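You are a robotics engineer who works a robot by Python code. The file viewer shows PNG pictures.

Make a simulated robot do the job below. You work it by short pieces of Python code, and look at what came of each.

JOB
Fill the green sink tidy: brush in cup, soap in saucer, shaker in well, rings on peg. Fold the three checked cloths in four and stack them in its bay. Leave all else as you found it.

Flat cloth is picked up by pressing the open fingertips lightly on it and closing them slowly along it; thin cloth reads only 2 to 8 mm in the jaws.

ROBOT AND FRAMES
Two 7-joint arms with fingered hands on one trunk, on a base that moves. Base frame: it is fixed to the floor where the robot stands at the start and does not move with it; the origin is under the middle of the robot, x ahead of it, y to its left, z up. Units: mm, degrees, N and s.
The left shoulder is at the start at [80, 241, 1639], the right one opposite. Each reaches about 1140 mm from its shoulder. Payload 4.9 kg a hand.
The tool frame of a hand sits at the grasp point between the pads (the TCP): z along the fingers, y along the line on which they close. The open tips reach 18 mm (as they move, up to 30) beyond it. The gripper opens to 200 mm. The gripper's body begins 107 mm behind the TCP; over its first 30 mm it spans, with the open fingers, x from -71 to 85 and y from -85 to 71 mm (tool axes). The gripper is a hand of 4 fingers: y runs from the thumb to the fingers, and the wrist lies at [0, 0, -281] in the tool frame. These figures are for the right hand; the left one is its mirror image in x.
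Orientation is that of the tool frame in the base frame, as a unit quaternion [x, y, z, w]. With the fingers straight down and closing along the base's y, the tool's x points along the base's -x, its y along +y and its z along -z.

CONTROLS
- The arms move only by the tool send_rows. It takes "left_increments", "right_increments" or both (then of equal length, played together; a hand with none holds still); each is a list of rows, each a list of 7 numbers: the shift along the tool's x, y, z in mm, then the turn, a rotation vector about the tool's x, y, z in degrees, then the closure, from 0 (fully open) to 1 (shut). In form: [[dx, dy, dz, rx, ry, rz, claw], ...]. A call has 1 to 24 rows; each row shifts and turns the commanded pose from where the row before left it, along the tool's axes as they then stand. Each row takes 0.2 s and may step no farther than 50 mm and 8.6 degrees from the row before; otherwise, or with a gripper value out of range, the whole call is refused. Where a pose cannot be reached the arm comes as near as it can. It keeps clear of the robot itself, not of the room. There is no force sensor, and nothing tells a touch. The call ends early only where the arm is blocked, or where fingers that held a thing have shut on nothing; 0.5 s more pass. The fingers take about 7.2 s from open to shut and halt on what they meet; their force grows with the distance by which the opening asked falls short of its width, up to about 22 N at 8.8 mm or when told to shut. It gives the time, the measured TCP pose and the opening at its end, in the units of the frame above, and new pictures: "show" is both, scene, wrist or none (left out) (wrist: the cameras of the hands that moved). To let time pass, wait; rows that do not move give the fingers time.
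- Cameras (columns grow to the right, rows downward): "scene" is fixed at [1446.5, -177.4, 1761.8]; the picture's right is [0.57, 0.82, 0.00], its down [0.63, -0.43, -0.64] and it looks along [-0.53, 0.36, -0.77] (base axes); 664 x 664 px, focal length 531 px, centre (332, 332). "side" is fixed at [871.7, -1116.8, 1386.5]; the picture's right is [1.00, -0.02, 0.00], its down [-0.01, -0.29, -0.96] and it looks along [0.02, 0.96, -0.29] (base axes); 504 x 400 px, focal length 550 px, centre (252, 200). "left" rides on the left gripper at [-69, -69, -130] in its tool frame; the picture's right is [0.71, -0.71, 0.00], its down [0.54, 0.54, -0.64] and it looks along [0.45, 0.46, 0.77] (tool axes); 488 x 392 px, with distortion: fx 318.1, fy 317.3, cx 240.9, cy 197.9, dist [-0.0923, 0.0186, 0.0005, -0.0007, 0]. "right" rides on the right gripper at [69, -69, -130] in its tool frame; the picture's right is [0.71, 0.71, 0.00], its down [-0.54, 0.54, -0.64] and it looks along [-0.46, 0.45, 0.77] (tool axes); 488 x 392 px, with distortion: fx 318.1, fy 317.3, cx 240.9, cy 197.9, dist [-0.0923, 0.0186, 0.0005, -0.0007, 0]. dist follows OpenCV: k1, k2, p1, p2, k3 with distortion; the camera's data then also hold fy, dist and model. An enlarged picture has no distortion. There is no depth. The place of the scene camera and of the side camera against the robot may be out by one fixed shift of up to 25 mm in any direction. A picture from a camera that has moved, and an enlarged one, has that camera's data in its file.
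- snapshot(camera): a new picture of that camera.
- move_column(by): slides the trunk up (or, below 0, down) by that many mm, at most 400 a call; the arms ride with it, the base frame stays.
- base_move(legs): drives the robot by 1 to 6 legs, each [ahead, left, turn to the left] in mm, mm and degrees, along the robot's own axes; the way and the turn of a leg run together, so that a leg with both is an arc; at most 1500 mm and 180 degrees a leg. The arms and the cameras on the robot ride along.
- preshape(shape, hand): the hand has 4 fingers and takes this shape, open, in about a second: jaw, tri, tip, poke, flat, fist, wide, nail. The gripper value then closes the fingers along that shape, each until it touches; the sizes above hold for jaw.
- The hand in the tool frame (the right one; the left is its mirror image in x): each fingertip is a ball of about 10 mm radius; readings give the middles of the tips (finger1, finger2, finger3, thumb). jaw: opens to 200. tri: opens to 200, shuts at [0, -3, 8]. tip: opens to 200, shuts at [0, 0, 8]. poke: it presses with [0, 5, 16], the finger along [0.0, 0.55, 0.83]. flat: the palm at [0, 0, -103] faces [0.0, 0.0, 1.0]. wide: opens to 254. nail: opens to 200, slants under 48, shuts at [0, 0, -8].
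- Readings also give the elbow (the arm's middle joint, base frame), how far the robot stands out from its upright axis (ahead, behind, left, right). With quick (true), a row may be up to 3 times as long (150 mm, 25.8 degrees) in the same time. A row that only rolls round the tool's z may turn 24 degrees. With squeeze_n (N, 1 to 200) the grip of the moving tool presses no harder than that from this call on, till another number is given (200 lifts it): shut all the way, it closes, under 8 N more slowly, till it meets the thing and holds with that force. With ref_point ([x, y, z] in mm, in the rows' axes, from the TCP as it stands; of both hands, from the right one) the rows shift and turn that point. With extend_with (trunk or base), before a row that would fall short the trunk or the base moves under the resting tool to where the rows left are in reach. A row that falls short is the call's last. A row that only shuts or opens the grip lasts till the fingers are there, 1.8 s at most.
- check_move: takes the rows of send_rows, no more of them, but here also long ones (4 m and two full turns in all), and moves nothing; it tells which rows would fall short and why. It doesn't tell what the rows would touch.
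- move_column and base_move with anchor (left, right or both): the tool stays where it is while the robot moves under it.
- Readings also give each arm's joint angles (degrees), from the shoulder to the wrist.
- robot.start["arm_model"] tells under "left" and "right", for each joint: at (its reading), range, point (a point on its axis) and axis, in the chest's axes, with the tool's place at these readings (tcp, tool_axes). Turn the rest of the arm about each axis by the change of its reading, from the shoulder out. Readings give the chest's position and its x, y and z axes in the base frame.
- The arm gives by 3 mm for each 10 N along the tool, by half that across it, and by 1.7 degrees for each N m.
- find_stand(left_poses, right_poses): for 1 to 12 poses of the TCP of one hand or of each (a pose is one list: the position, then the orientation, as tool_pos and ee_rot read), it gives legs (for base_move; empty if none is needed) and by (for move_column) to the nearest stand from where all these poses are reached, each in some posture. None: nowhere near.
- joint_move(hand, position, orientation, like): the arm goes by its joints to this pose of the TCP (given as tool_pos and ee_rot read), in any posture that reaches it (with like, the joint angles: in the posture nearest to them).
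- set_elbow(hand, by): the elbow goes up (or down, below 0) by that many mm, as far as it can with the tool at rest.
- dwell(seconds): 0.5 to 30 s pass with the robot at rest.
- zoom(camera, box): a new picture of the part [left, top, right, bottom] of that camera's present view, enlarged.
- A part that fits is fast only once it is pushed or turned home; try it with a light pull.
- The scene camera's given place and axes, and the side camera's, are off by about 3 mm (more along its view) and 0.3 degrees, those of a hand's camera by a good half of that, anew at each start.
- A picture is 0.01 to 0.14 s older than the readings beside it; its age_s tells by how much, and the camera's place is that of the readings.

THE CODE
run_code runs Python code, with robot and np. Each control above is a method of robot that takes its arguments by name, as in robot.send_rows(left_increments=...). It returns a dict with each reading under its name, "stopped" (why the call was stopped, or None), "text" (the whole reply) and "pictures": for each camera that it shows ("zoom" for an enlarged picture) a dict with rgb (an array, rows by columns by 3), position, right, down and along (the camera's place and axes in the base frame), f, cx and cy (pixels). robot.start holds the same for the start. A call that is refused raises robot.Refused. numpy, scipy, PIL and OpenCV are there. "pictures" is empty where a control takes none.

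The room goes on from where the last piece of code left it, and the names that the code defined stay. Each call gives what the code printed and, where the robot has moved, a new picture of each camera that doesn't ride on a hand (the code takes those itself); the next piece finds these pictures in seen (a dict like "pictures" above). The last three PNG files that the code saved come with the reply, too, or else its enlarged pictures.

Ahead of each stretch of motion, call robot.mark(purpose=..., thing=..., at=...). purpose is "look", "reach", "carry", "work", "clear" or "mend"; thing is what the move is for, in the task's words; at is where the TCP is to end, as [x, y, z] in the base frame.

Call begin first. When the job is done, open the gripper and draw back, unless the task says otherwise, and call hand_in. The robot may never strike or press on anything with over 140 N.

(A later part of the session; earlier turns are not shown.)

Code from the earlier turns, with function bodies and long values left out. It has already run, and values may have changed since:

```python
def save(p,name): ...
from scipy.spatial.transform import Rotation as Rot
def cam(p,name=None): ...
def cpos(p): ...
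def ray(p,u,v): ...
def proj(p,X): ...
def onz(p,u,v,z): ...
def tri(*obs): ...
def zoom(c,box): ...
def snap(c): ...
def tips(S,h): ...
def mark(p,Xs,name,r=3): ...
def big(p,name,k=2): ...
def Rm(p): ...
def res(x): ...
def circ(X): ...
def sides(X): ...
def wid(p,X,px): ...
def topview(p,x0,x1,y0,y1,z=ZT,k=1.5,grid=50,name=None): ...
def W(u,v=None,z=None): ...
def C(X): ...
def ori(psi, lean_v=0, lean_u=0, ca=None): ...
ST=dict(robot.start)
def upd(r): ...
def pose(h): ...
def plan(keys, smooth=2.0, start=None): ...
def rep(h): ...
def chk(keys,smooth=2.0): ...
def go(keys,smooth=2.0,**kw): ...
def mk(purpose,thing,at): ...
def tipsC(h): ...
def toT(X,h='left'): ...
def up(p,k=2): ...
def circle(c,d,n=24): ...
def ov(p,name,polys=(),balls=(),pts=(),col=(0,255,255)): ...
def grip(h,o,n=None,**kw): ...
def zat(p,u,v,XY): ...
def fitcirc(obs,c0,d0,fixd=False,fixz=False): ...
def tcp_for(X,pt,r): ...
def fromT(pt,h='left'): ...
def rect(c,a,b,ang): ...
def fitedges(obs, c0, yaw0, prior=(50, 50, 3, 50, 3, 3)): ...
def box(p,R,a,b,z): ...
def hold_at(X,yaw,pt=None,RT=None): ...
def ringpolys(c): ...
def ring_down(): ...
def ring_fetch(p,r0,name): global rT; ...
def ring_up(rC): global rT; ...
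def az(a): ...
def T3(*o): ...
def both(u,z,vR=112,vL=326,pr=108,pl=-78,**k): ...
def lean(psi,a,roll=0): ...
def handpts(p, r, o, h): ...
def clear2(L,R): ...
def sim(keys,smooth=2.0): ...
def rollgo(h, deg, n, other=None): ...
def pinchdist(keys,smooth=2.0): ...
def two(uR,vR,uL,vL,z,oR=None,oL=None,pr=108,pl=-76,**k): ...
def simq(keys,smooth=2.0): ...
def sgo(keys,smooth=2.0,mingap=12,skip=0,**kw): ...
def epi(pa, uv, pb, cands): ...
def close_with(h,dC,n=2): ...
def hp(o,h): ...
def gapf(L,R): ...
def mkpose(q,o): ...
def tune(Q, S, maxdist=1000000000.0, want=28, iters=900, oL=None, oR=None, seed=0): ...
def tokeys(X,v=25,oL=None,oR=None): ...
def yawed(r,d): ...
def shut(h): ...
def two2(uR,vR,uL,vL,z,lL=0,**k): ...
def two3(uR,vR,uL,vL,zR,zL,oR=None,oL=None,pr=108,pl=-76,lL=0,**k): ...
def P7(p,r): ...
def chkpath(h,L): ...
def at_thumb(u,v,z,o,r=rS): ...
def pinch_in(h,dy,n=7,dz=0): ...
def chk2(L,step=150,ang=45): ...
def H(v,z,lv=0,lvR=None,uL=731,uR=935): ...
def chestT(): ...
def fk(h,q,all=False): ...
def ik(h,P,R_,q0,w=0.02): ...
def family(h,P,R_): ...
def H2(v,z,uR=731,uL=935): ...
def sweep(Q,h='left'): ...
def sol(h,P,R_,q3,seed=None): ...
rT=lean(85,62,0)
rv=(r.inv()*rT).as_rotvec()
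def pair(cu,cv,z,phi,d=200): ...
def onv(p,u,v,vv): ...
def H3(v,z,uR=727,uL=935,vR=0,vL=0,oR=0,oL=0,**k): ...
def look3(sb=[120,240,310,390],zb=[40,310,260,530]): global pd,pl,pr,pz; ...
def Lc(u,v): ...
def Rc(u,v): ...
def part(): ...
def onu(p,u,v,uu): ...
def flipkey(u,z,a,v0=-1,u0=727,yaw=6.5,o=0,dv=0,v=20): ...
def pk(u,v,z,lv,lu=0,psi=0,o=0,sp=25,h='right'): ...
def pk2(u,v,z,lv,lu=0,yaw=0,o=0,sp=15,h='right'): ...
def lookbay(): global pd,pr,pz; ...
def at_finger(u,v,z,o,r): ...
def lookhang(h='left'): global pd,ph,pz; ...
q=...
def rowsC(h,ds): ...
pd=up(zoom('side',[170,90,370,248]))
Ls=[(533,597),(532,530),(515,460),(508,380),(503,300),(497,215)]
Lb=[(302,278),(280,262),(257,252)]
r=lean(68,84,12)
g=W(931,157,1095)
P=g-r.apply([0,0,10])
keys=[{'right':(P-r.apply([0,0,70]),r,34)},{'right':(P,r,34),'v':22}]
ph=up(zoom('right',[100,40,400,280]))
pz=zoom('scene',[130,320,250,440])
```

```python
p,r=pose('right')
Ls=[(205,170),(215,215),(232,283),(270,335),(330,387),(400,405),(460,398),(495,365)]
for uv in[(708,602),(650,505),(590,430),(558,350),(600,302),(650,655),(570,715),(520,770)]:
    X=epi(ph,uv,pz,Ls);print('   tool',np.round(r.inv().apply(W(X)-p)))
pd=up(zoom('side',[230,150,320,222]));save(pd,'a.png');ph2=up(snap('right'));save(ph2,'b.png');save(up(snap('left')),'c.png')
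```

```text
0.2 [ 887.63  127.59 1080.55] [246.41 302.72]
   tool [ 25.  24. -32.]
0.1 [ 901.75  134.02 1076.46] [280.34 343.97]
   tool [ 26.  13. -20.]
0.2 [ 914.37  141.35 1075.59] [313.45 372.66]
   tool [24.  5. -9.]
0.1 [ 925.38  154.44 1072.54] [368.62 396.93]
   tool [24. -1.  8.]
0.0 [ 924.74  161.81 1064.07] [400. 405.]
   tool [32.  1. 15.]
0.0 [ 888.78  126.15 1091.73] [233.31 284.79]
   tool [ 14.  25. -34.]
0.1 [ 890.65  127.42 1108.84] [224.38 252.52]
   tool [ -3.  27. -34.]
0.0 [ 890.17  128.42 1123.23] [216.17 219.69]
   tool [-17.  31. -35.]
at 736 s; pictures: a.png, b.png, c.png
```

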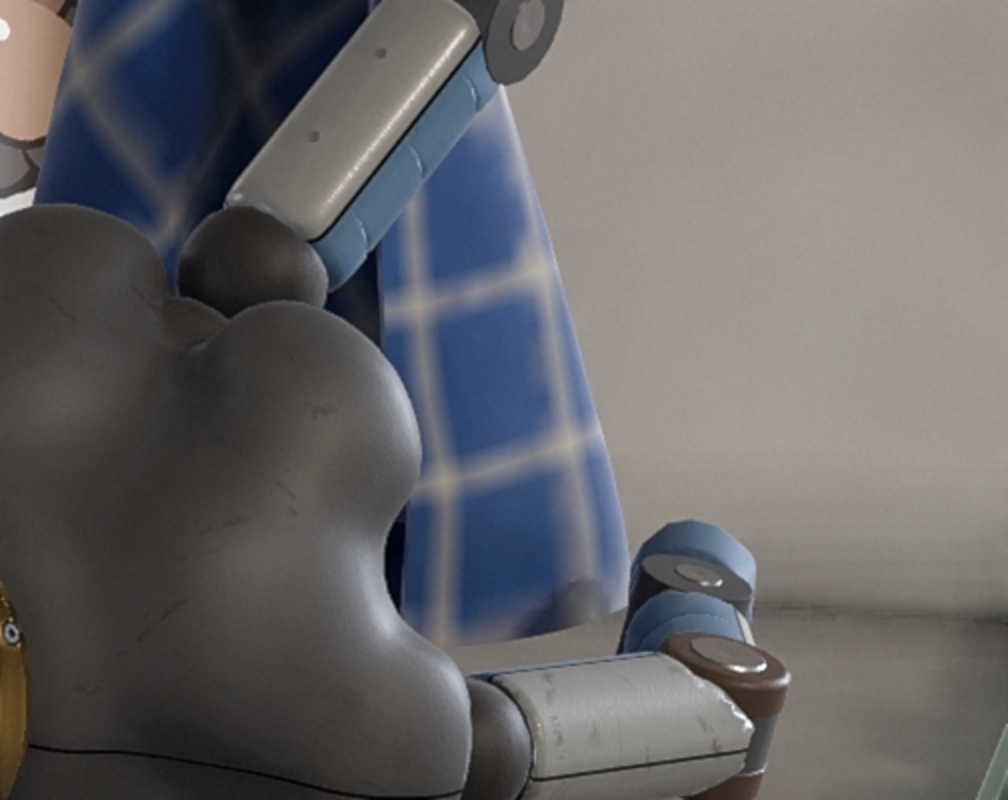

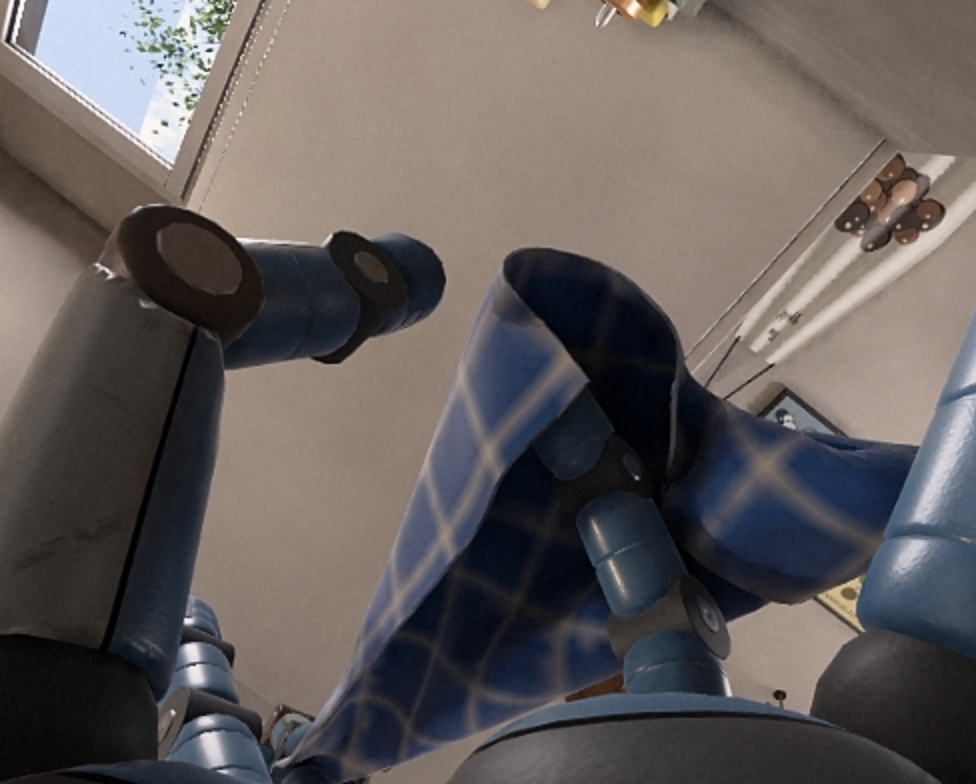

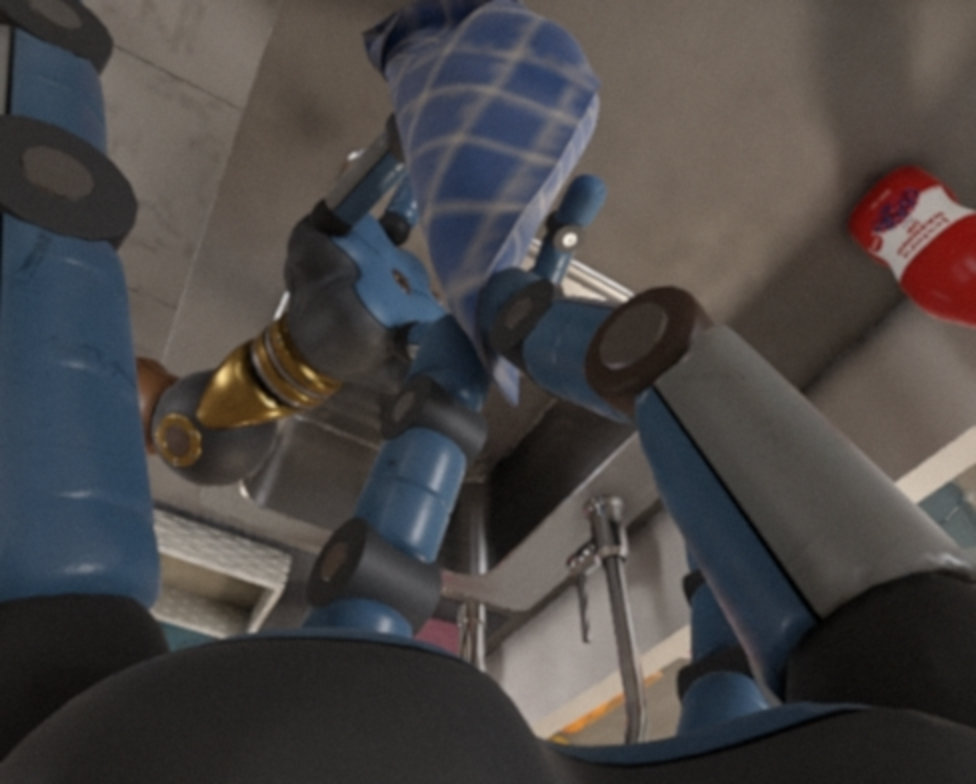

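```python
keys=[{'right':(p+r.apply([3,-4,-16]),r,20),'v':6}]
mk('reach','blue cloth corner',keys[-1]['right'][0]);sgo(keys,smooth=1.0)
upd(robot.dwell(seconds=0.6))
ph=up(zoom('right',[100,40,400,280]));pz=zoom('scene',[130,320,250,440]);save(ph,'a.png');save(pz,'b.png')
```

```text
gap [53, 54, 55, 56] lowest [1292.  943.]
rows 4 t 737.0
right tcp [ 924.11  131.66 1094.1 ] zaxis [21.9 67.2] psi 66.7 w 23.0 elbow [ 448.81 -291.78 1033.  ] q [69.8, 39.4, -83.6, 107.2, 103.9, -45.5, -136.5]
at 738 s; pictures: scene, side, a.png, b.png
```

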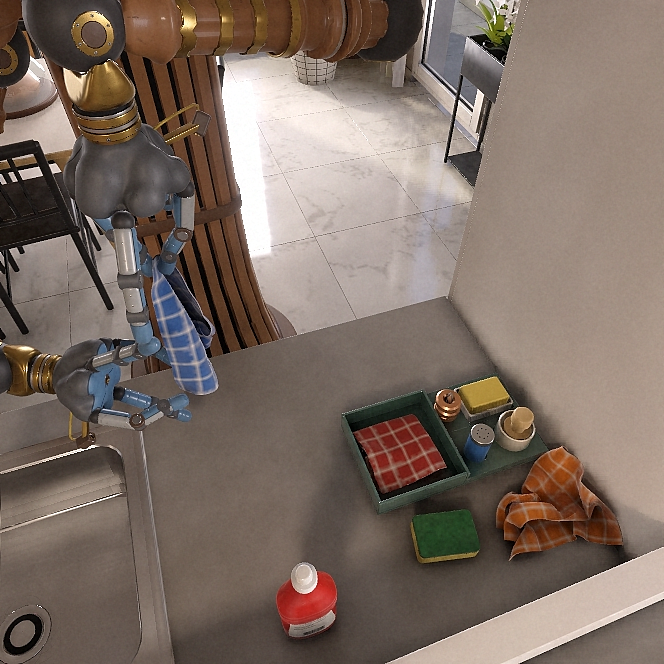

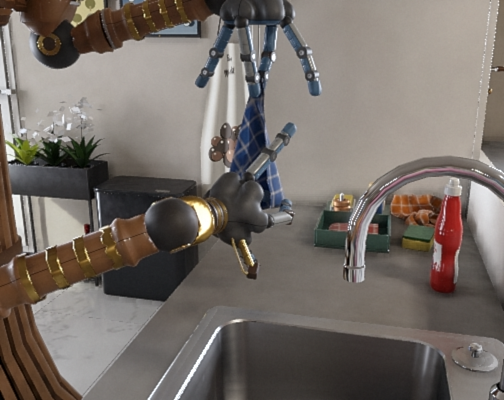

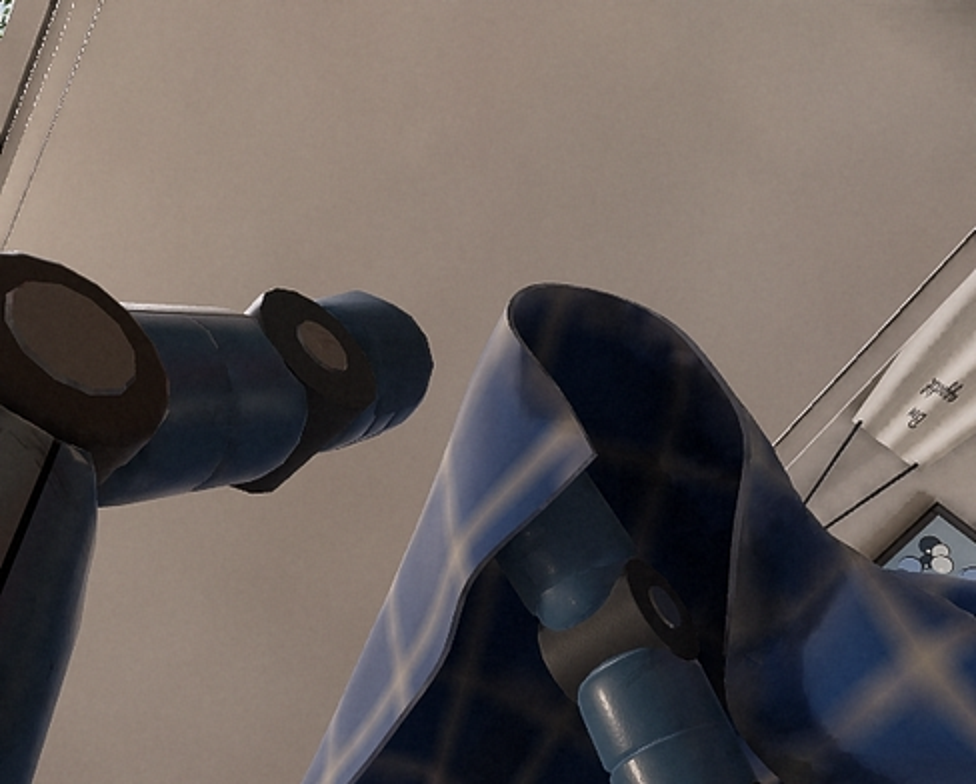

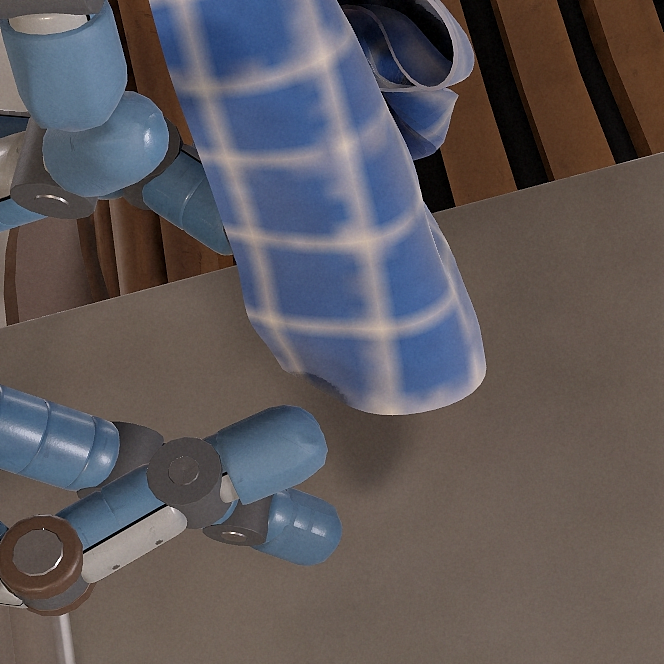

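```python
p,r=pose('right')
Ls=[(190,130),(215,200),(235,255),(246,310),(283,370),(330,390),(360,410),(400,415),(450,405),(485,375)]
for uv in[(596,456),(560,390),(520,335),(512,300),(540,515),(480,570),(445,655)]:
    X=epi(ph,uv,pz,Ls);print('   tool',np.round(r.inv().apply(W(X)-p)))
```

```text
0.1 [ 907.41  132.15 1078.37] [275.34 357.59]
   tool [19. 11. -4.]
0.1 [ 917.87  140.49 1076.14] [312.17 382.41]
   tool [19.  5.  8.]
0.1 [ 928.86  149.95 1075.63] [352.76 405.17]
   tool [17. -2. 21.]
0.0 [ 934.2   159.65 1074.2 ] [391.72 413.97]
   tool [17. -3. 32.]
0.1 [ 908.49  130.97 1091.74] [261.31 334.83]
   tool [ 6. 13. -6.]
0.1 [ 910.54  129.96 1106.  ] [247.28 312.07]
   tool [-8. 14. -8.]
0.0 [ 905.63  131.78 1125.24] [235. 255.]
   tool [-26.  23. -10.]
at 738 s; pictures: none, as the robot has not moved
```

```python
mk('reach','blue cloth corner',p+r.apply([0,5,0]))
pinch_in('right',5,3,0)
ph=up(zoom('right',[100,40,400,280]));pz=zoom('scene',[130,320,250,440]);save(ph,'a.png');save(pz,'b.png')
pL=pose('left');pR=pose('right')
print(np.linalg.norm(pL[0]+pL[1].apply([0,0,11])-pR[0]-pR[1].apply([0,0,11])))
```

```text
pinch None 740.3 0.0 [[126.4, 0.4, 1.3], [0.1, 6.6, 10.9], [-125.7, 1.2, 2.4], [0.2, -10.2, 11.0]]
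right tcp [ 918.93  134.   1095.4 ] zaxis [21.8 67.4] psi 66.8 w 0.0 elbow [ 445.65 -291.59 1031.  ] q [70.5, 39.2, -84.2, 108.1, 103.3, -45.4, -135.9]
208.98574234629373
at 741 s; pictures: scene, side, a.png, b.png
```

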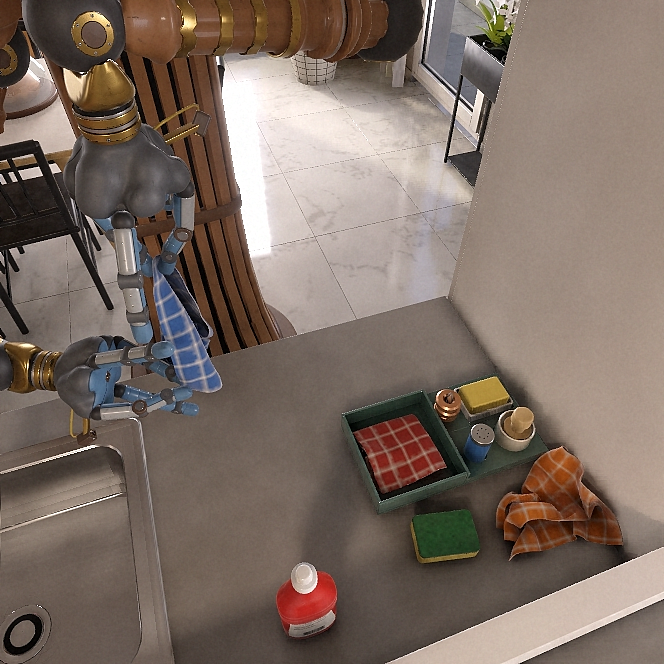

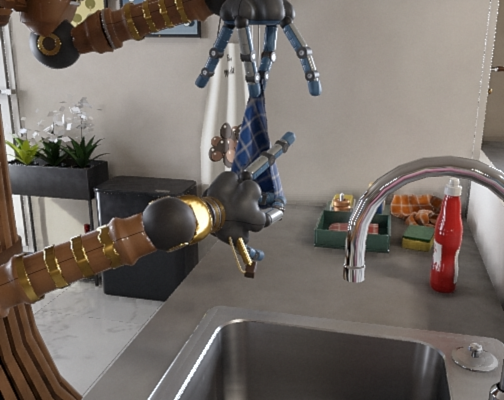

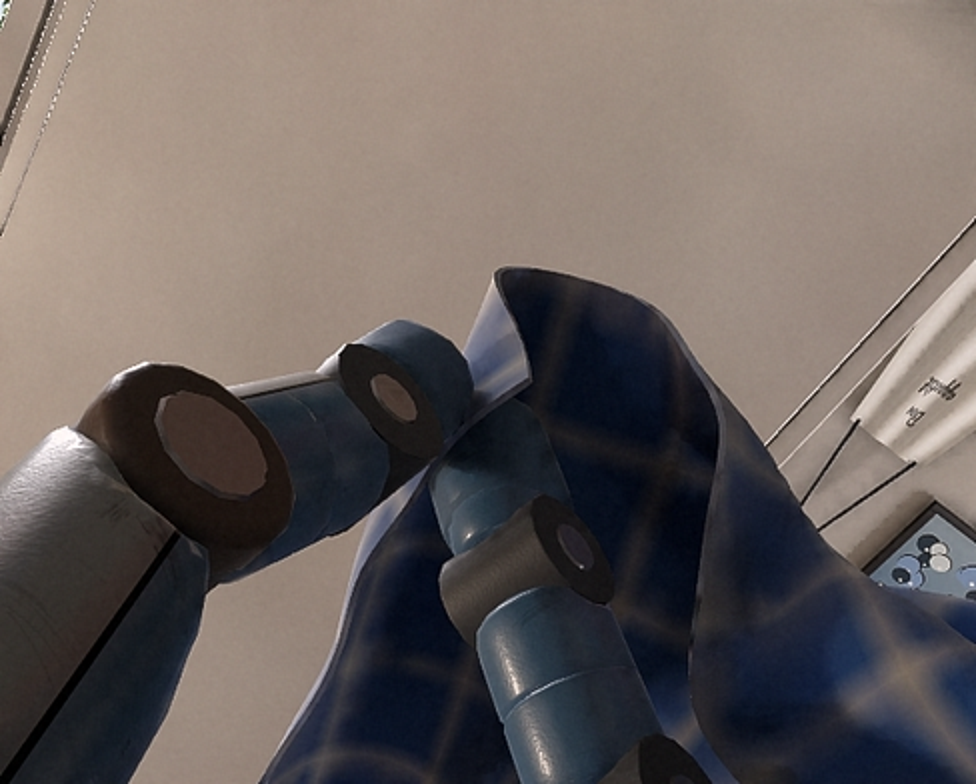

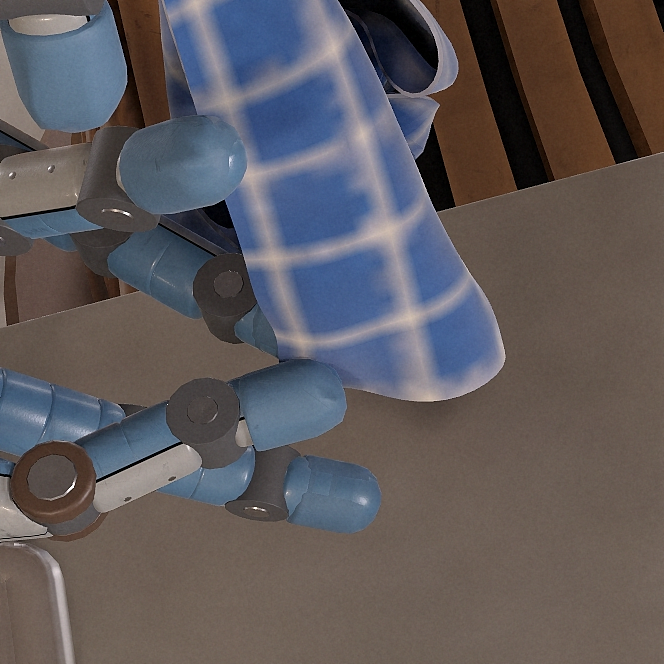

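```python
Q=[[882,185,1295,150,-10,0, 910,75,1125,74,66,8],
   [884,205,1275,128,-28,0, 900,20,1175,86,38,4],
   [885,215,1245,110,-48,0, 890,5,1235,100,8,0]]
S=[[12,12,12,10,8,6, 12,12,12,8,8,8]]*2+[[6,3,4,10,8,8, 6,3,4,10,5,0]]
X=tune(Q,S,maxdist=204,want=28,iters=800)
keys=tokeys(X,v=28,oL=0,oR=0)
pinchdist(keys);chk(keys);sim(keys)
```

```text
[  0.   52.2 202.2]
[[ 882  185 1295  150  -10    0  910   75 1125   74   66    8]
 [ 884  205 1275  128  -28    0  900   20 1175   86   38    4]
 [ 885  215 1245  110  -48    0  890    5 1235  100    8    0]]
dist [205, 197, 192, 191, 190, 192, 196, 198, 196, 196, 197, 200, 201]
rows 13
every row is in reach
left fingertips at the last pose, as now bent (base frame): [[905.0, 57.0, 1151.0], [902.0, -31.0, 1237.0], [917.0, -103.0, 1326.0], [920.0, -28.0, 1238.0]]
right fingertips at the last pose, as now bent (base frame): [[851.0, -338.0, 1213.0], [855.0, -224.0, 1224.0], [872.0, -103.0, 1248.0], [872.0, -225.0, 1224.0]]
gap [84, 78, 72, 69, 67, 66, 65, 63, 59, 56, 53, 52, 52] lowest [1144.  974.]
at 743 s; pictures: scene, side
```

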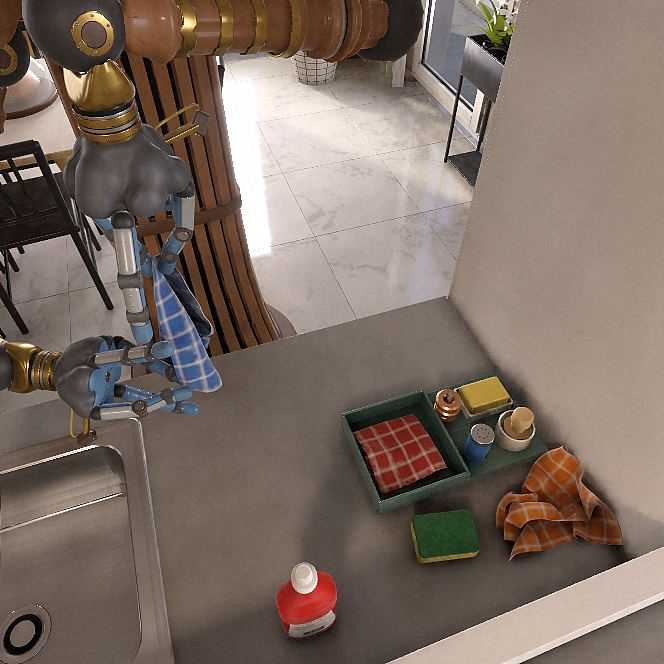

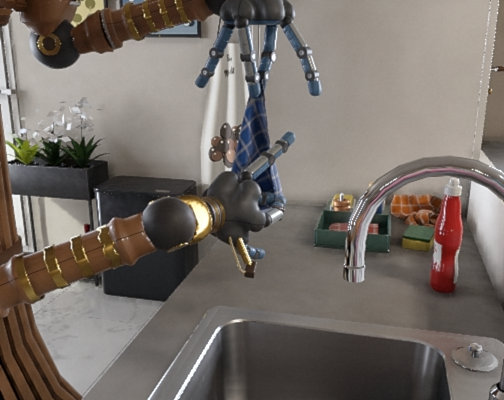

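```python
keys[-1]['right']=(W(890,-2,1235),keys[-1]['right'][1],0)
mk('work','blue cloth',keys[-1]['right'][0]);sgo(keys)
upd(robot.dwell(seconds=0.6))
pz=zoom('scene',[30,250,280,500]);pd=up(zoom('side',[170,100,370,258]));save(pz,'a.png');save(pd,'b.png')
```

```text
gap [84, 78, 72, 69, 67, 66, 65, 64, 60, 58, 56, 57, 57] lowest [1144.  974.]
rows 13 t 746.4
left tcp [ 885.07  214.79 1245.3 ] zaxis [ 14.8 -44.2] psi 109.8 w 0.0 elbow [ 608.1   736.48 1270.  ] q [45.8, 74.7, -70.3, 115.8, 88.6, -66.1, -96.3]
right tcp [ 890.1   -2.2 1234.9] zaxis [-1.5  8.1] psi 99.8 w 0.0 elbow [ 624.86 -346.07 1444.  ] q [50.7, 98.0, -79.2, 101.7, 105.9, -93.0, -134.7]
at 747 s; pictures: scene, side, a.png, b.png
```

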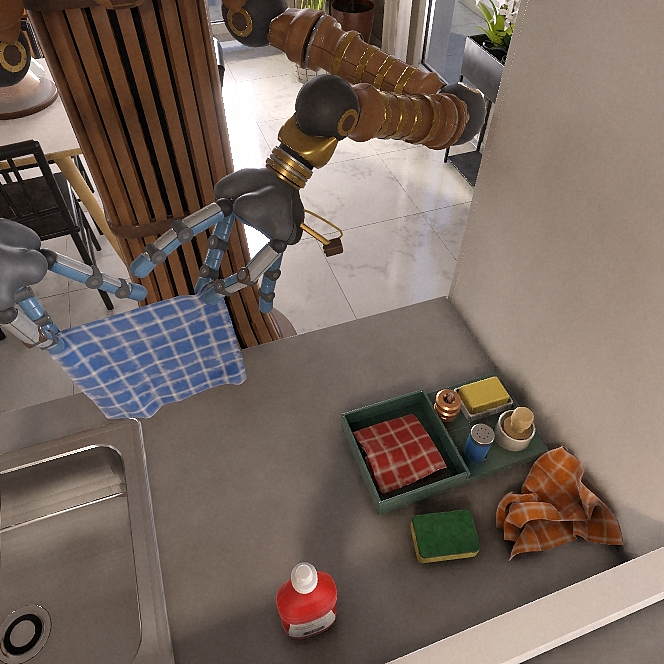

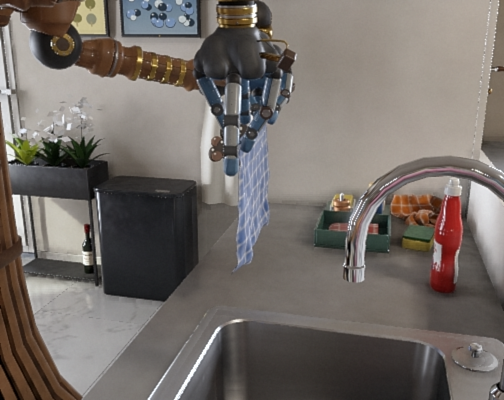

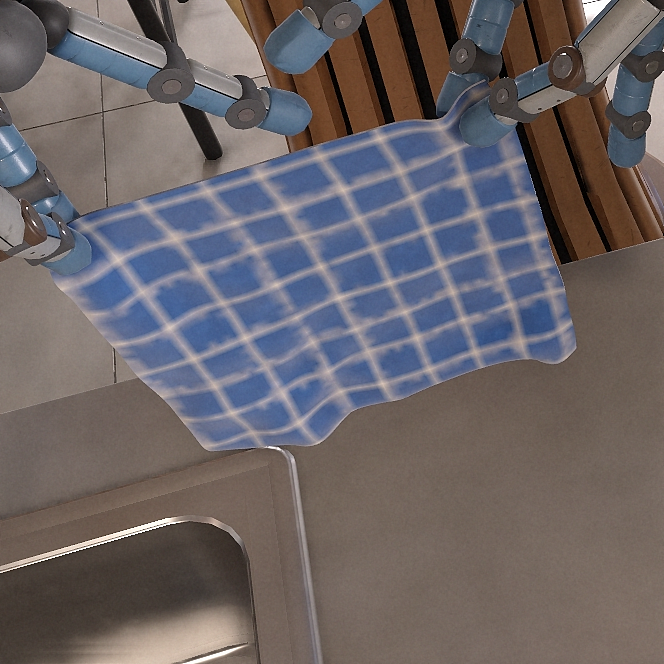

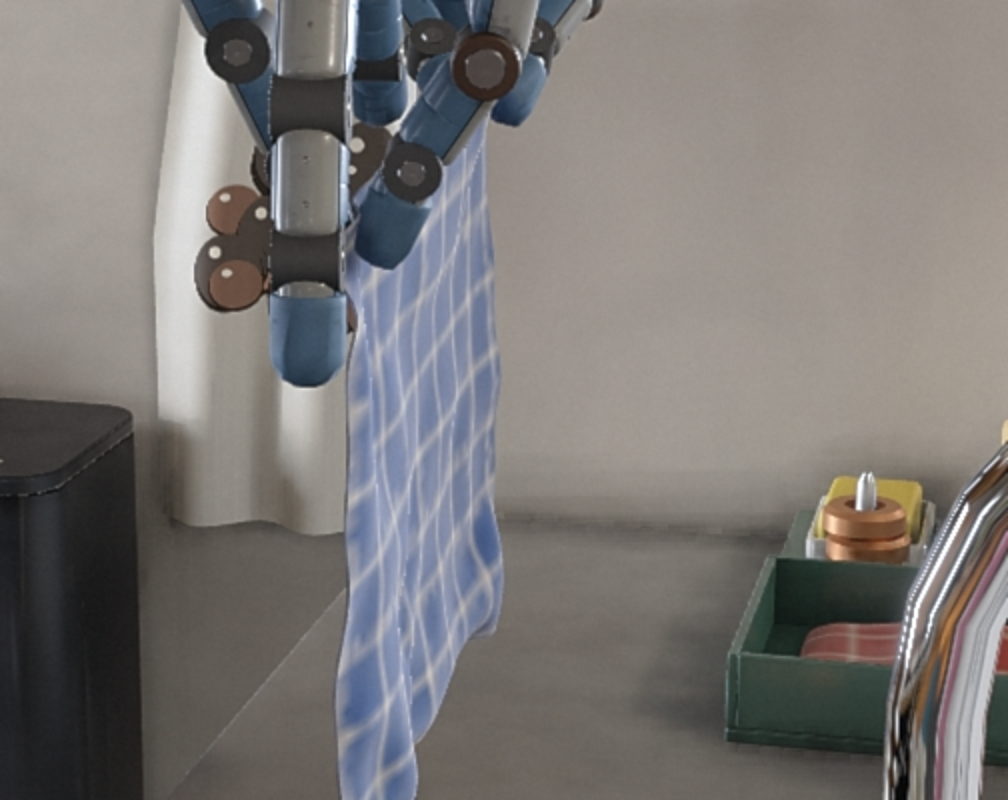

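```python
keys=[{'left':(W(886,205,1215),lean(106,-56,0),0),'right':(W(889,15,1268),lean(100,4),0),'v':20},{'left':(W(887,188,1170),lean(104,-64,0),0),'right':(W(888,35,1300),lean(100,0),0),'v':20}]
pinchdist(keys)
mk('work','blue cloth',keys[-1]['right'][0]);sgo(keys)
p,r=pose('left');rT=lean(-82,76,0);rv=(r.inv()*rT).as_rotvec();print(np.degrees(rv))
if rv[2]<0: rv=rv*(1-2*np.pi/np.linalg.norm(rv))
q,e=ik('left',p,r*Rot.from_euler('z',20,degrees=True),ST['left_joint angles']);print(np.round(q),np.degrees(rv))
```

```text
dist [204, 196, 188, 184, 184, 188, 189]
gap [52, 39, 24, 13, 9, 12, 15] lowest [1052. 1206.]
Traceback (most recent call last):
  File "code286", line 3, in <module>
    mk('work','blue cloth',keys[-1]['right'][0]);sgo(keys)
                                                 ~~~^^^^^^
  File "code133", line 10, in sgo
    if o[skip:,0].min()<mingap: raise RuntimeError('hands too close, not moved')
                                ^^^^^^^^^^^^^^^^^^^^^^^^^^^^^^^^^^^^^^^^^^^^^^^^
RuntimeError: hands too close, not moved
at 747 s; pictures: none, as the robot has not moved
```

```python
Q=[[886,208,1215,114,-56,0, 889,12,1268,96,4,0],[887,195,1172,112,-64,0, 888,28,1300,96,0,0]]
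S=[[12,8,10,8,6,12, 10,8,8,8,4,0],[12,8,10,8,6,14, 3,6,2,8,3,0]]
X=tune(Q,S,maxdist=205,want=30,iters=600)
keys=tokeys(X,v=20,oL=0,oR=0);pinchdist(keys);chk(keys)
mk('work','blue cloth',keys[-1]['right'][0]);sgo(keys,mingap=20)
p,r=pose('left');rT=lean(-82,76,0);rv=(r.inv()*rT).as_rotvec();print(np.degrees(rv))
q,e=ik('left',p,r*Rot.from_euler('z',20,degrees=True),ST['left_joint angles']);print(np.round(q))
```

```text
[  3.8  30.4 203.3]
[[ 888  208 1214  116  -56   -4  889   12 1270   97    5    0]
 [ 891  196 1173  117  -63   -3  888   28 1300  100   -1    0]]
dist [205, 199, 194, 192, 194, 198, 200]
rows 7
every row is in reach
left fingertips at the last pose, as now bent (base frame): [[894.0, 7.0, 1061.0], [905.0, -55.0, 1167.0], [930.0, -96.0, 1272.0], [922.0, -49.0, 1167.0]]
right fingertips at the last pose, as now bent (base frame): [[855.0, -317.0, 1296.0], [859.0, -202.0, 1289.0], [875.0, -79.0, 1294.0], [876.0, -204.0, 1289.0]]
gap [54, 47, 41, 35, 30, 31, 33] lowest [1055. 1206.]
rows 7 t 752.0
left tcp [ 891.56  195.2  1172.3 ] zaxis [ 23.6 -53.1] psi 118.1 w 0.0 elbow [ 542.99  728.35 1143.  ] q [52.5, 57.8, -79.1, 121.1, 71.6, -51.0, -92.7]
right tcp [ 888.29   27.75 1300.4 ] zaxis [ 0.2 -0.8] psi 100.4 w 0.0 elbow [ 646.73 -296.72 1508.  ] q [44.0, 106.3, -78.3, 99.0, 107.4, -99.2, -130.5]
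[ -17.61  -26.46 -167.35]
[  53.   61.  -81.  120.   73.  -48. -113.]
at 752 s; pictures: scene, side
```

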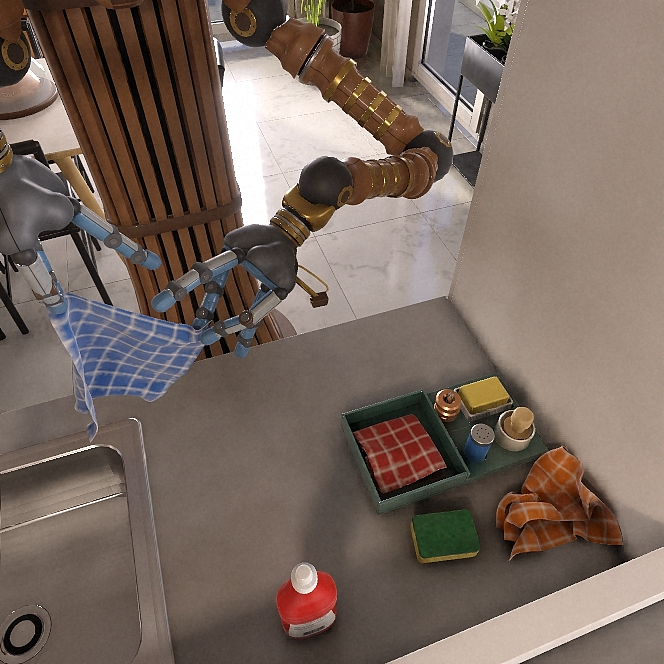

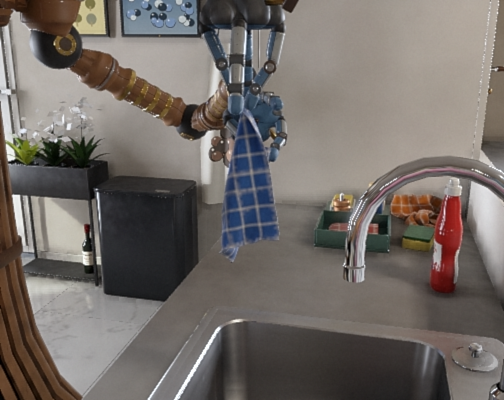

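```python
p,r=pose('left');rT=lean(-82,76,0);rv=(r.inv()*rT).as_rotvec()
keys=[{'left':(p+W(2,4,-12),r,26)},{'left':(p+W(-4,60,-22),r*Rot.from_rotvec(rv*0.06),38),'v':25},
      {'left':(W(872,285,1135),r*Rot.from_rotvec(rv*0.45),38)},{'left':(W(862,285,1125),rT,38)}]
chk(keys)
mk('clear','blue cloth',keys[-1]['left'][0]);sgo(keys)
pz=zoom('scene',[10,280,210,480]);pd=up(zoom('side',[150,90,370,265]));ph=up(zoom('left',[130,0,330,160]))
save(pz,'a.png');save(pd,'b.png');save(ph,'c.png')
```

```text
rows 29
every row is in reach
left fingertips at the last pose, as now bent (base frame): [[902.0, 19.0, 1243.0], [913.0, 40.0, 1122.0], [908.0, 74.0, 1012.0], [896.0, 44.0, 1123.0]]
gap [32, 32, 32, 33, 35, 45, 64, 87, 109, 127, 124, 122, 122, 123, 126, 131, 136, 141, 147, 155, 154, 139, 125, 113, 104, 99, 98, 100, 101] lowest [ 975. 1282.]
rows 29 t 762.3
left tcp [ 861.32  285.25 1124.8 ] zaxis [  7.7 -74.1] psi -82.0 w 39.0 elbow [ 466.18  752.29 1105.  ] q [64.7, 52.3, -83.6, 107.4, 115.7, -56.2, 30.0]
at 763 s; pictures: scene, side, a.png, b.png, c.png
```

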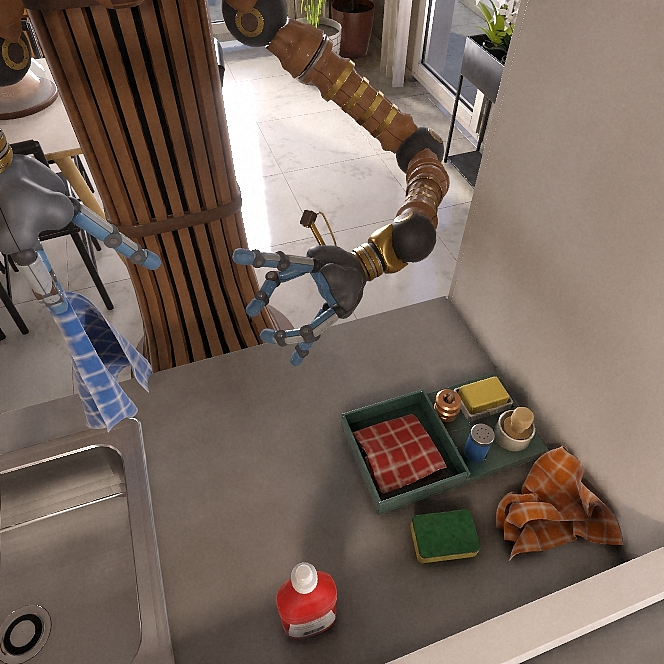

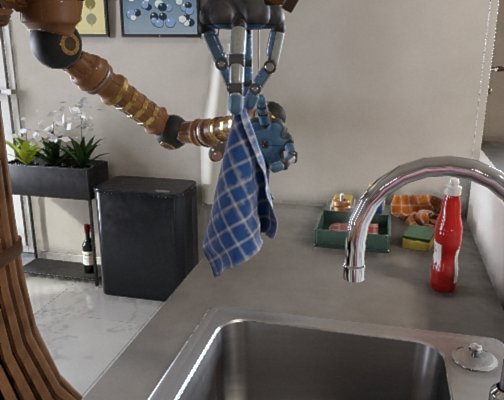

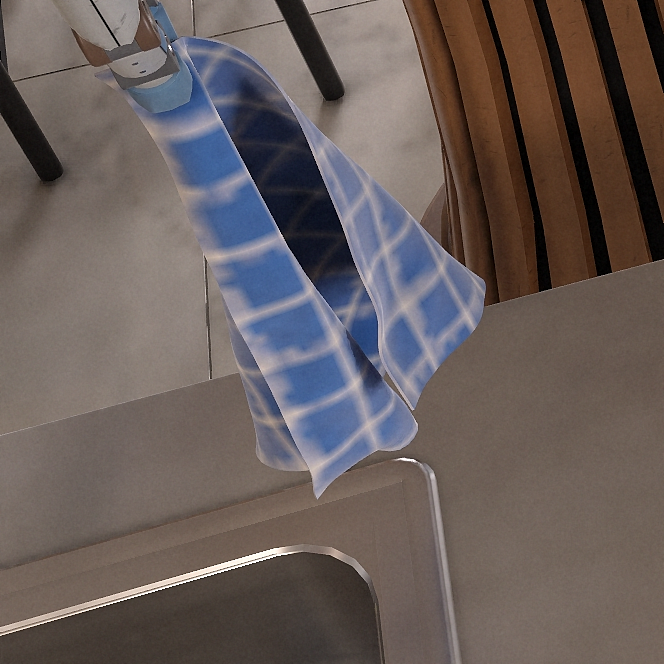

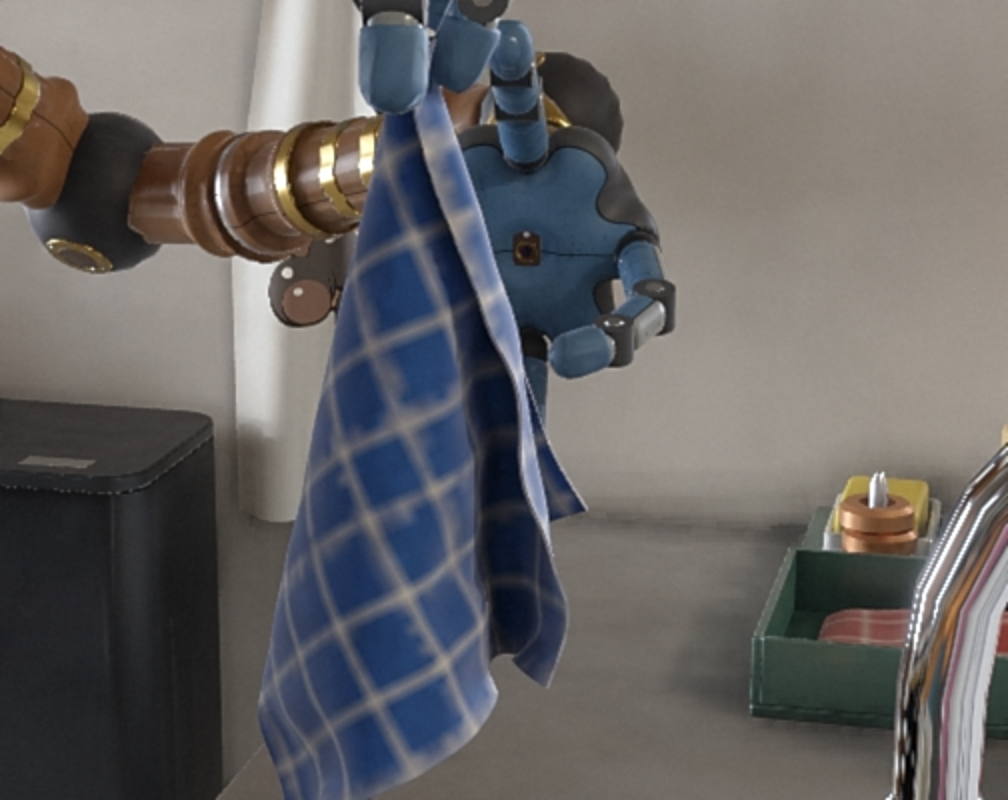

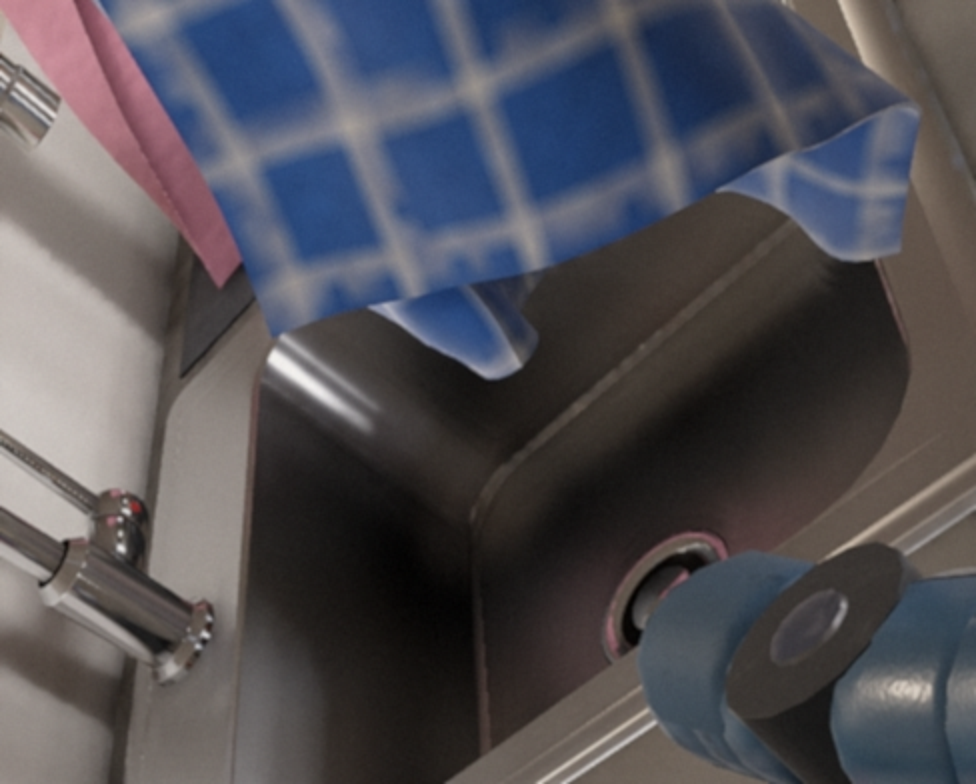

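```python
K=T3((pz,415,410),(pd,587,511),(ph,275,338))
Ll=[(275,338),(245,275),(205,175),(150,80),(100,0)]
print('top edge')
for uv in[(395,380),(381,345),(378,305),(357,265),(335,210)]: epi(pz,uv,ph,Ll)
Lb=[(275,338),(370,305),(540,270),(640,232),(720,190),(800,152),(910,103)]
print('bottom edge')
for uv in[(430,380),(452,352),(475,330),(485,305)]: epi(pz,uv,ph,Lb)
print('other corner');T3((pz,318,499),(pd,547,688))
```

```text
[ 942.43   70.24 1108.82] [1.8, 2.6, 2.9]
top edge
0.1 [ 934.74   64.78 1123.76] [233.97 247.41]
0.1 [ 925.97   64.11 1138.53] [203.1  171.72]
0.0 [ 917.65   68.4  1155.34] [157.59  93.1 ]
1.5 [ 910.63   66.73 1173.68] [100.   0.]
13.4 [ 900.4    68.8  1182.78] [100.   0.]
bottom edge
0.0 [ 919.64   74.15 1097.05] [370. 305.]
0.0 [ 906.96   85.24 1096.52] [411.03 296.55]
0.1 [ 903.5    97.87 1103.33] [399.31 298.97]
0.0 [ 881.27  102.25 1091.7 ] [516.55 274.83]
other corner
[ 940.01   11.87 1059.41] [0.1, 0.1]
at 763 s; pictures: none, as the robot has not moved
```

```python
keys=[{'right':(W(835,55,1300),ori(135),0),'left':(W(935,250,1185),lean(-126,62,0),38),'v':18,'w':5}]
chk(keys)
mk('reach','blue cloth corner',keys[-1]['left'][0]);sgo(keys,smooth=3.0)
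upd(robot.dwell(seconds=1.0))
pz=zoom('scene',[50,260,230,440]);pd=up(zoom('side',[150,110,330,253]));ph=up(zoom('left',[110,0,370,208]))
save(pz,'a.png');save(pd,'b.png');save(ph,'c.png')
```

```text
rows 12
every row is in reach
left fingertips at the last pose, as now bent (base frame): [[923.0, -37.0, 1320.0], [980.0, -28.0, 1181.0], [1030.0, 50.0, 1062.0], [944.0, 17.0, 1181.0]]
right fingertips at the last pose, as now bent (base frame): [[878.0, -262.0, 1294.0], [816.0, -165.0, 1289.0], [759.0, -56.0, 1296.0], [830.0, -157.0, 1289.0]]
gap [100, 95, 90, 87, 87, 91, 97, 105, 107, 95, 87, 82, 81] lowest [ 976. 1282.]
rows 13 t 768.6
left tcp [ 935.07  250.34 1185.2 ] zaxis [-31.5 -45.1] psi -126.3 w 39.0 elbow [ 693.74  606.21 1283.  ] q [25.3, 76.6, -72.5, 57.7, 131.8, -101.4, 2.1]
right tcp [ 834.56   55.18 1300.4 ] zaxis [-0.  -0.1] psi 134.9 w 0.0 elbow [ 649.35 -302.23 1491.  ] q [44.2, 103.6, -73.6, 107.5, 108.0, -101.3, -156.1]
at 770 s; pictures: scene, side, a.png, b.png, c.png
```

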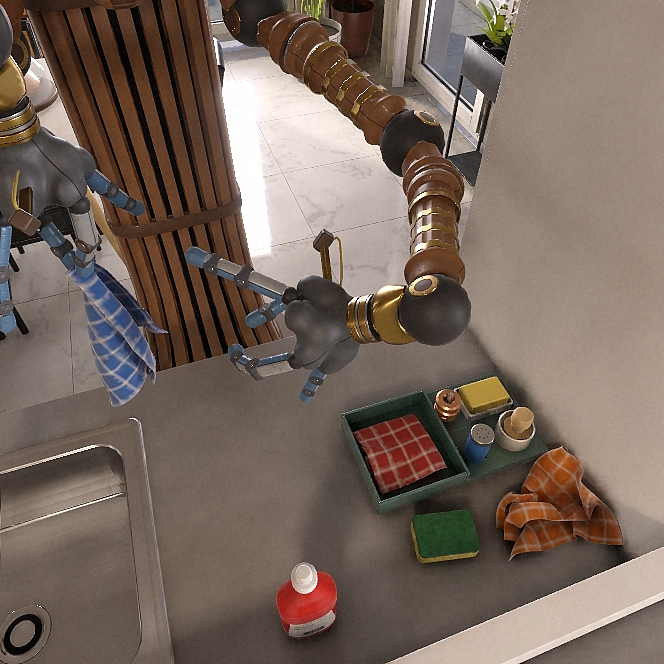

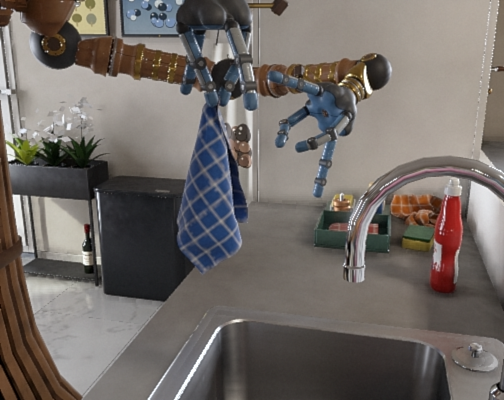

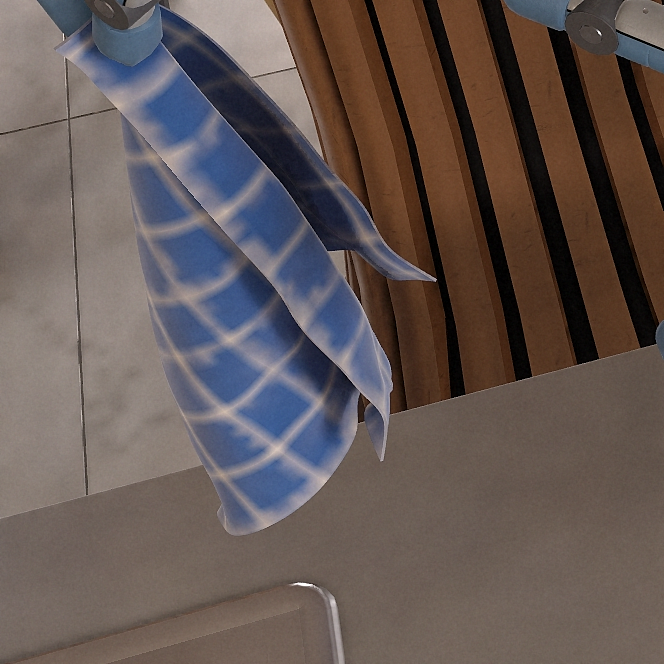

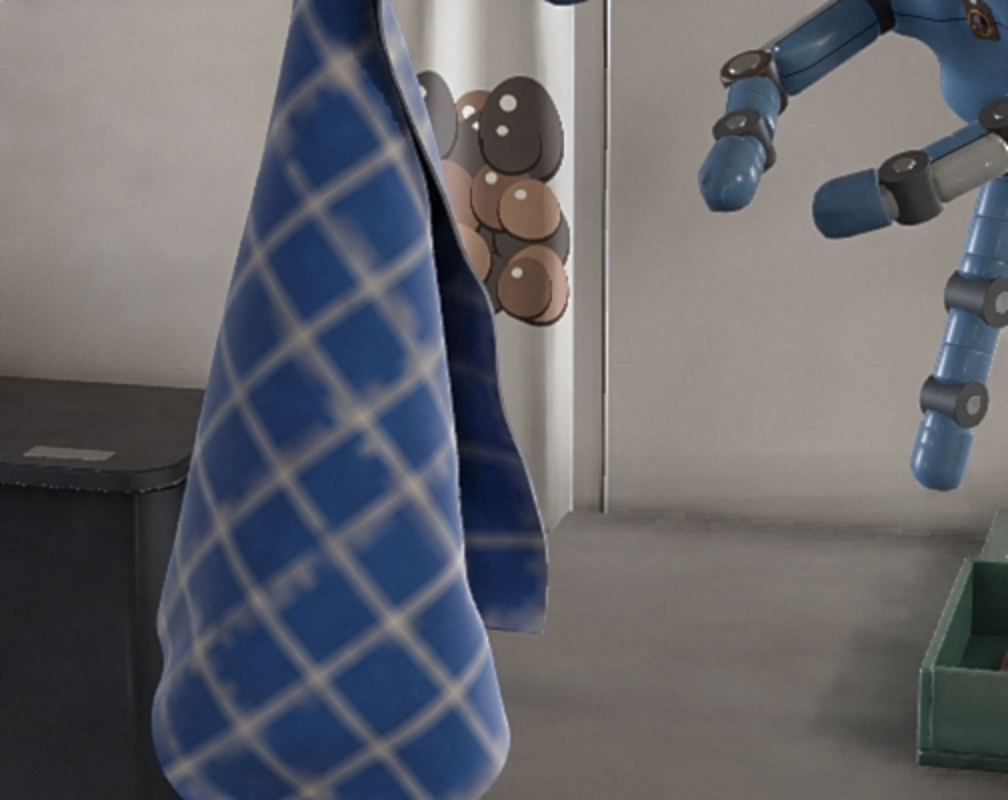

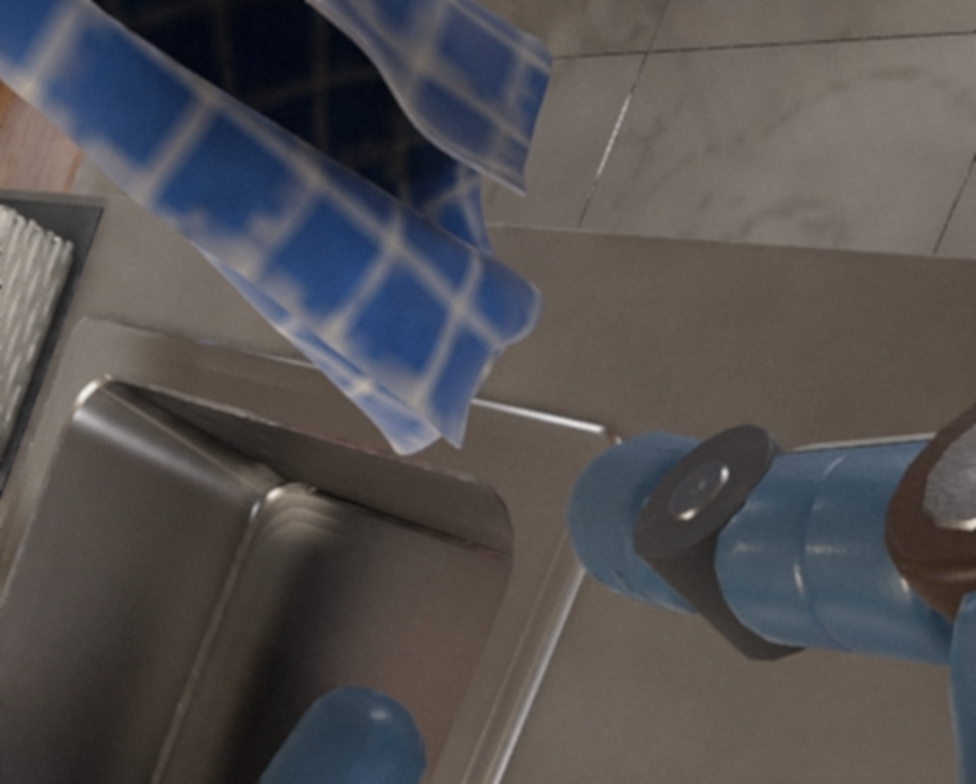

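```python
K=T3((pz,437,281),(ph,526,194))
Ll=[(526,194),(470,165),(420,128),(385,75),(350,35),(305,0)]
print('top edge')
for uv in[(410,265),(385,243),(368,212),(340,180),(310,148)]: epi(pz,uv,ph,Ll)
Lb=[(526,194),(527,150),(540,105),(551,60)]
print('bottom edge')
for uv in[(415,281),(390,279),(368,262),(350,250)]: epi(pz,uv,ph,Lb)
print('other');T3((pz,382,461),(ph,460,447),(pd,543,632));T3((pz,391,385),(ph,538,295))
```

```text
[ 824.7   131.63 1105.99] [2.2, 2.2]
top edge
0.1 [ 822.37  123.44 1114.48] [489.31 175.  ]
0.1 [ 822.09  116.99 1131.42] [428.62 134.38]
0.1 [ 817.22  114.48 1147.18] [385.  75.]
0.1 [ 813.72  108.24 1165.93] [315.86   8.45]
7.2 [ 805.98  100.69 1170.45] [305.   0.]
bottom edge
0.1 [ 819.11  122.58 1100.01] [526. 194.]
0.1 [ 808.11  111.36 1093.34] [526.62 166.69]
0.0 [ 790.71  102.63 1089.  ] [537.31 114.31]
0.1 [ 776.31   95.02 1084.26] [547.21  75.52]
other
[ 879.64   90.75 1059.17] [0.5, 0.8, 0.6]
[ 830.26   96.84 1053.77] [3.9, 3.9]
at 770 s; pictures: none, as the robot has not moved
```

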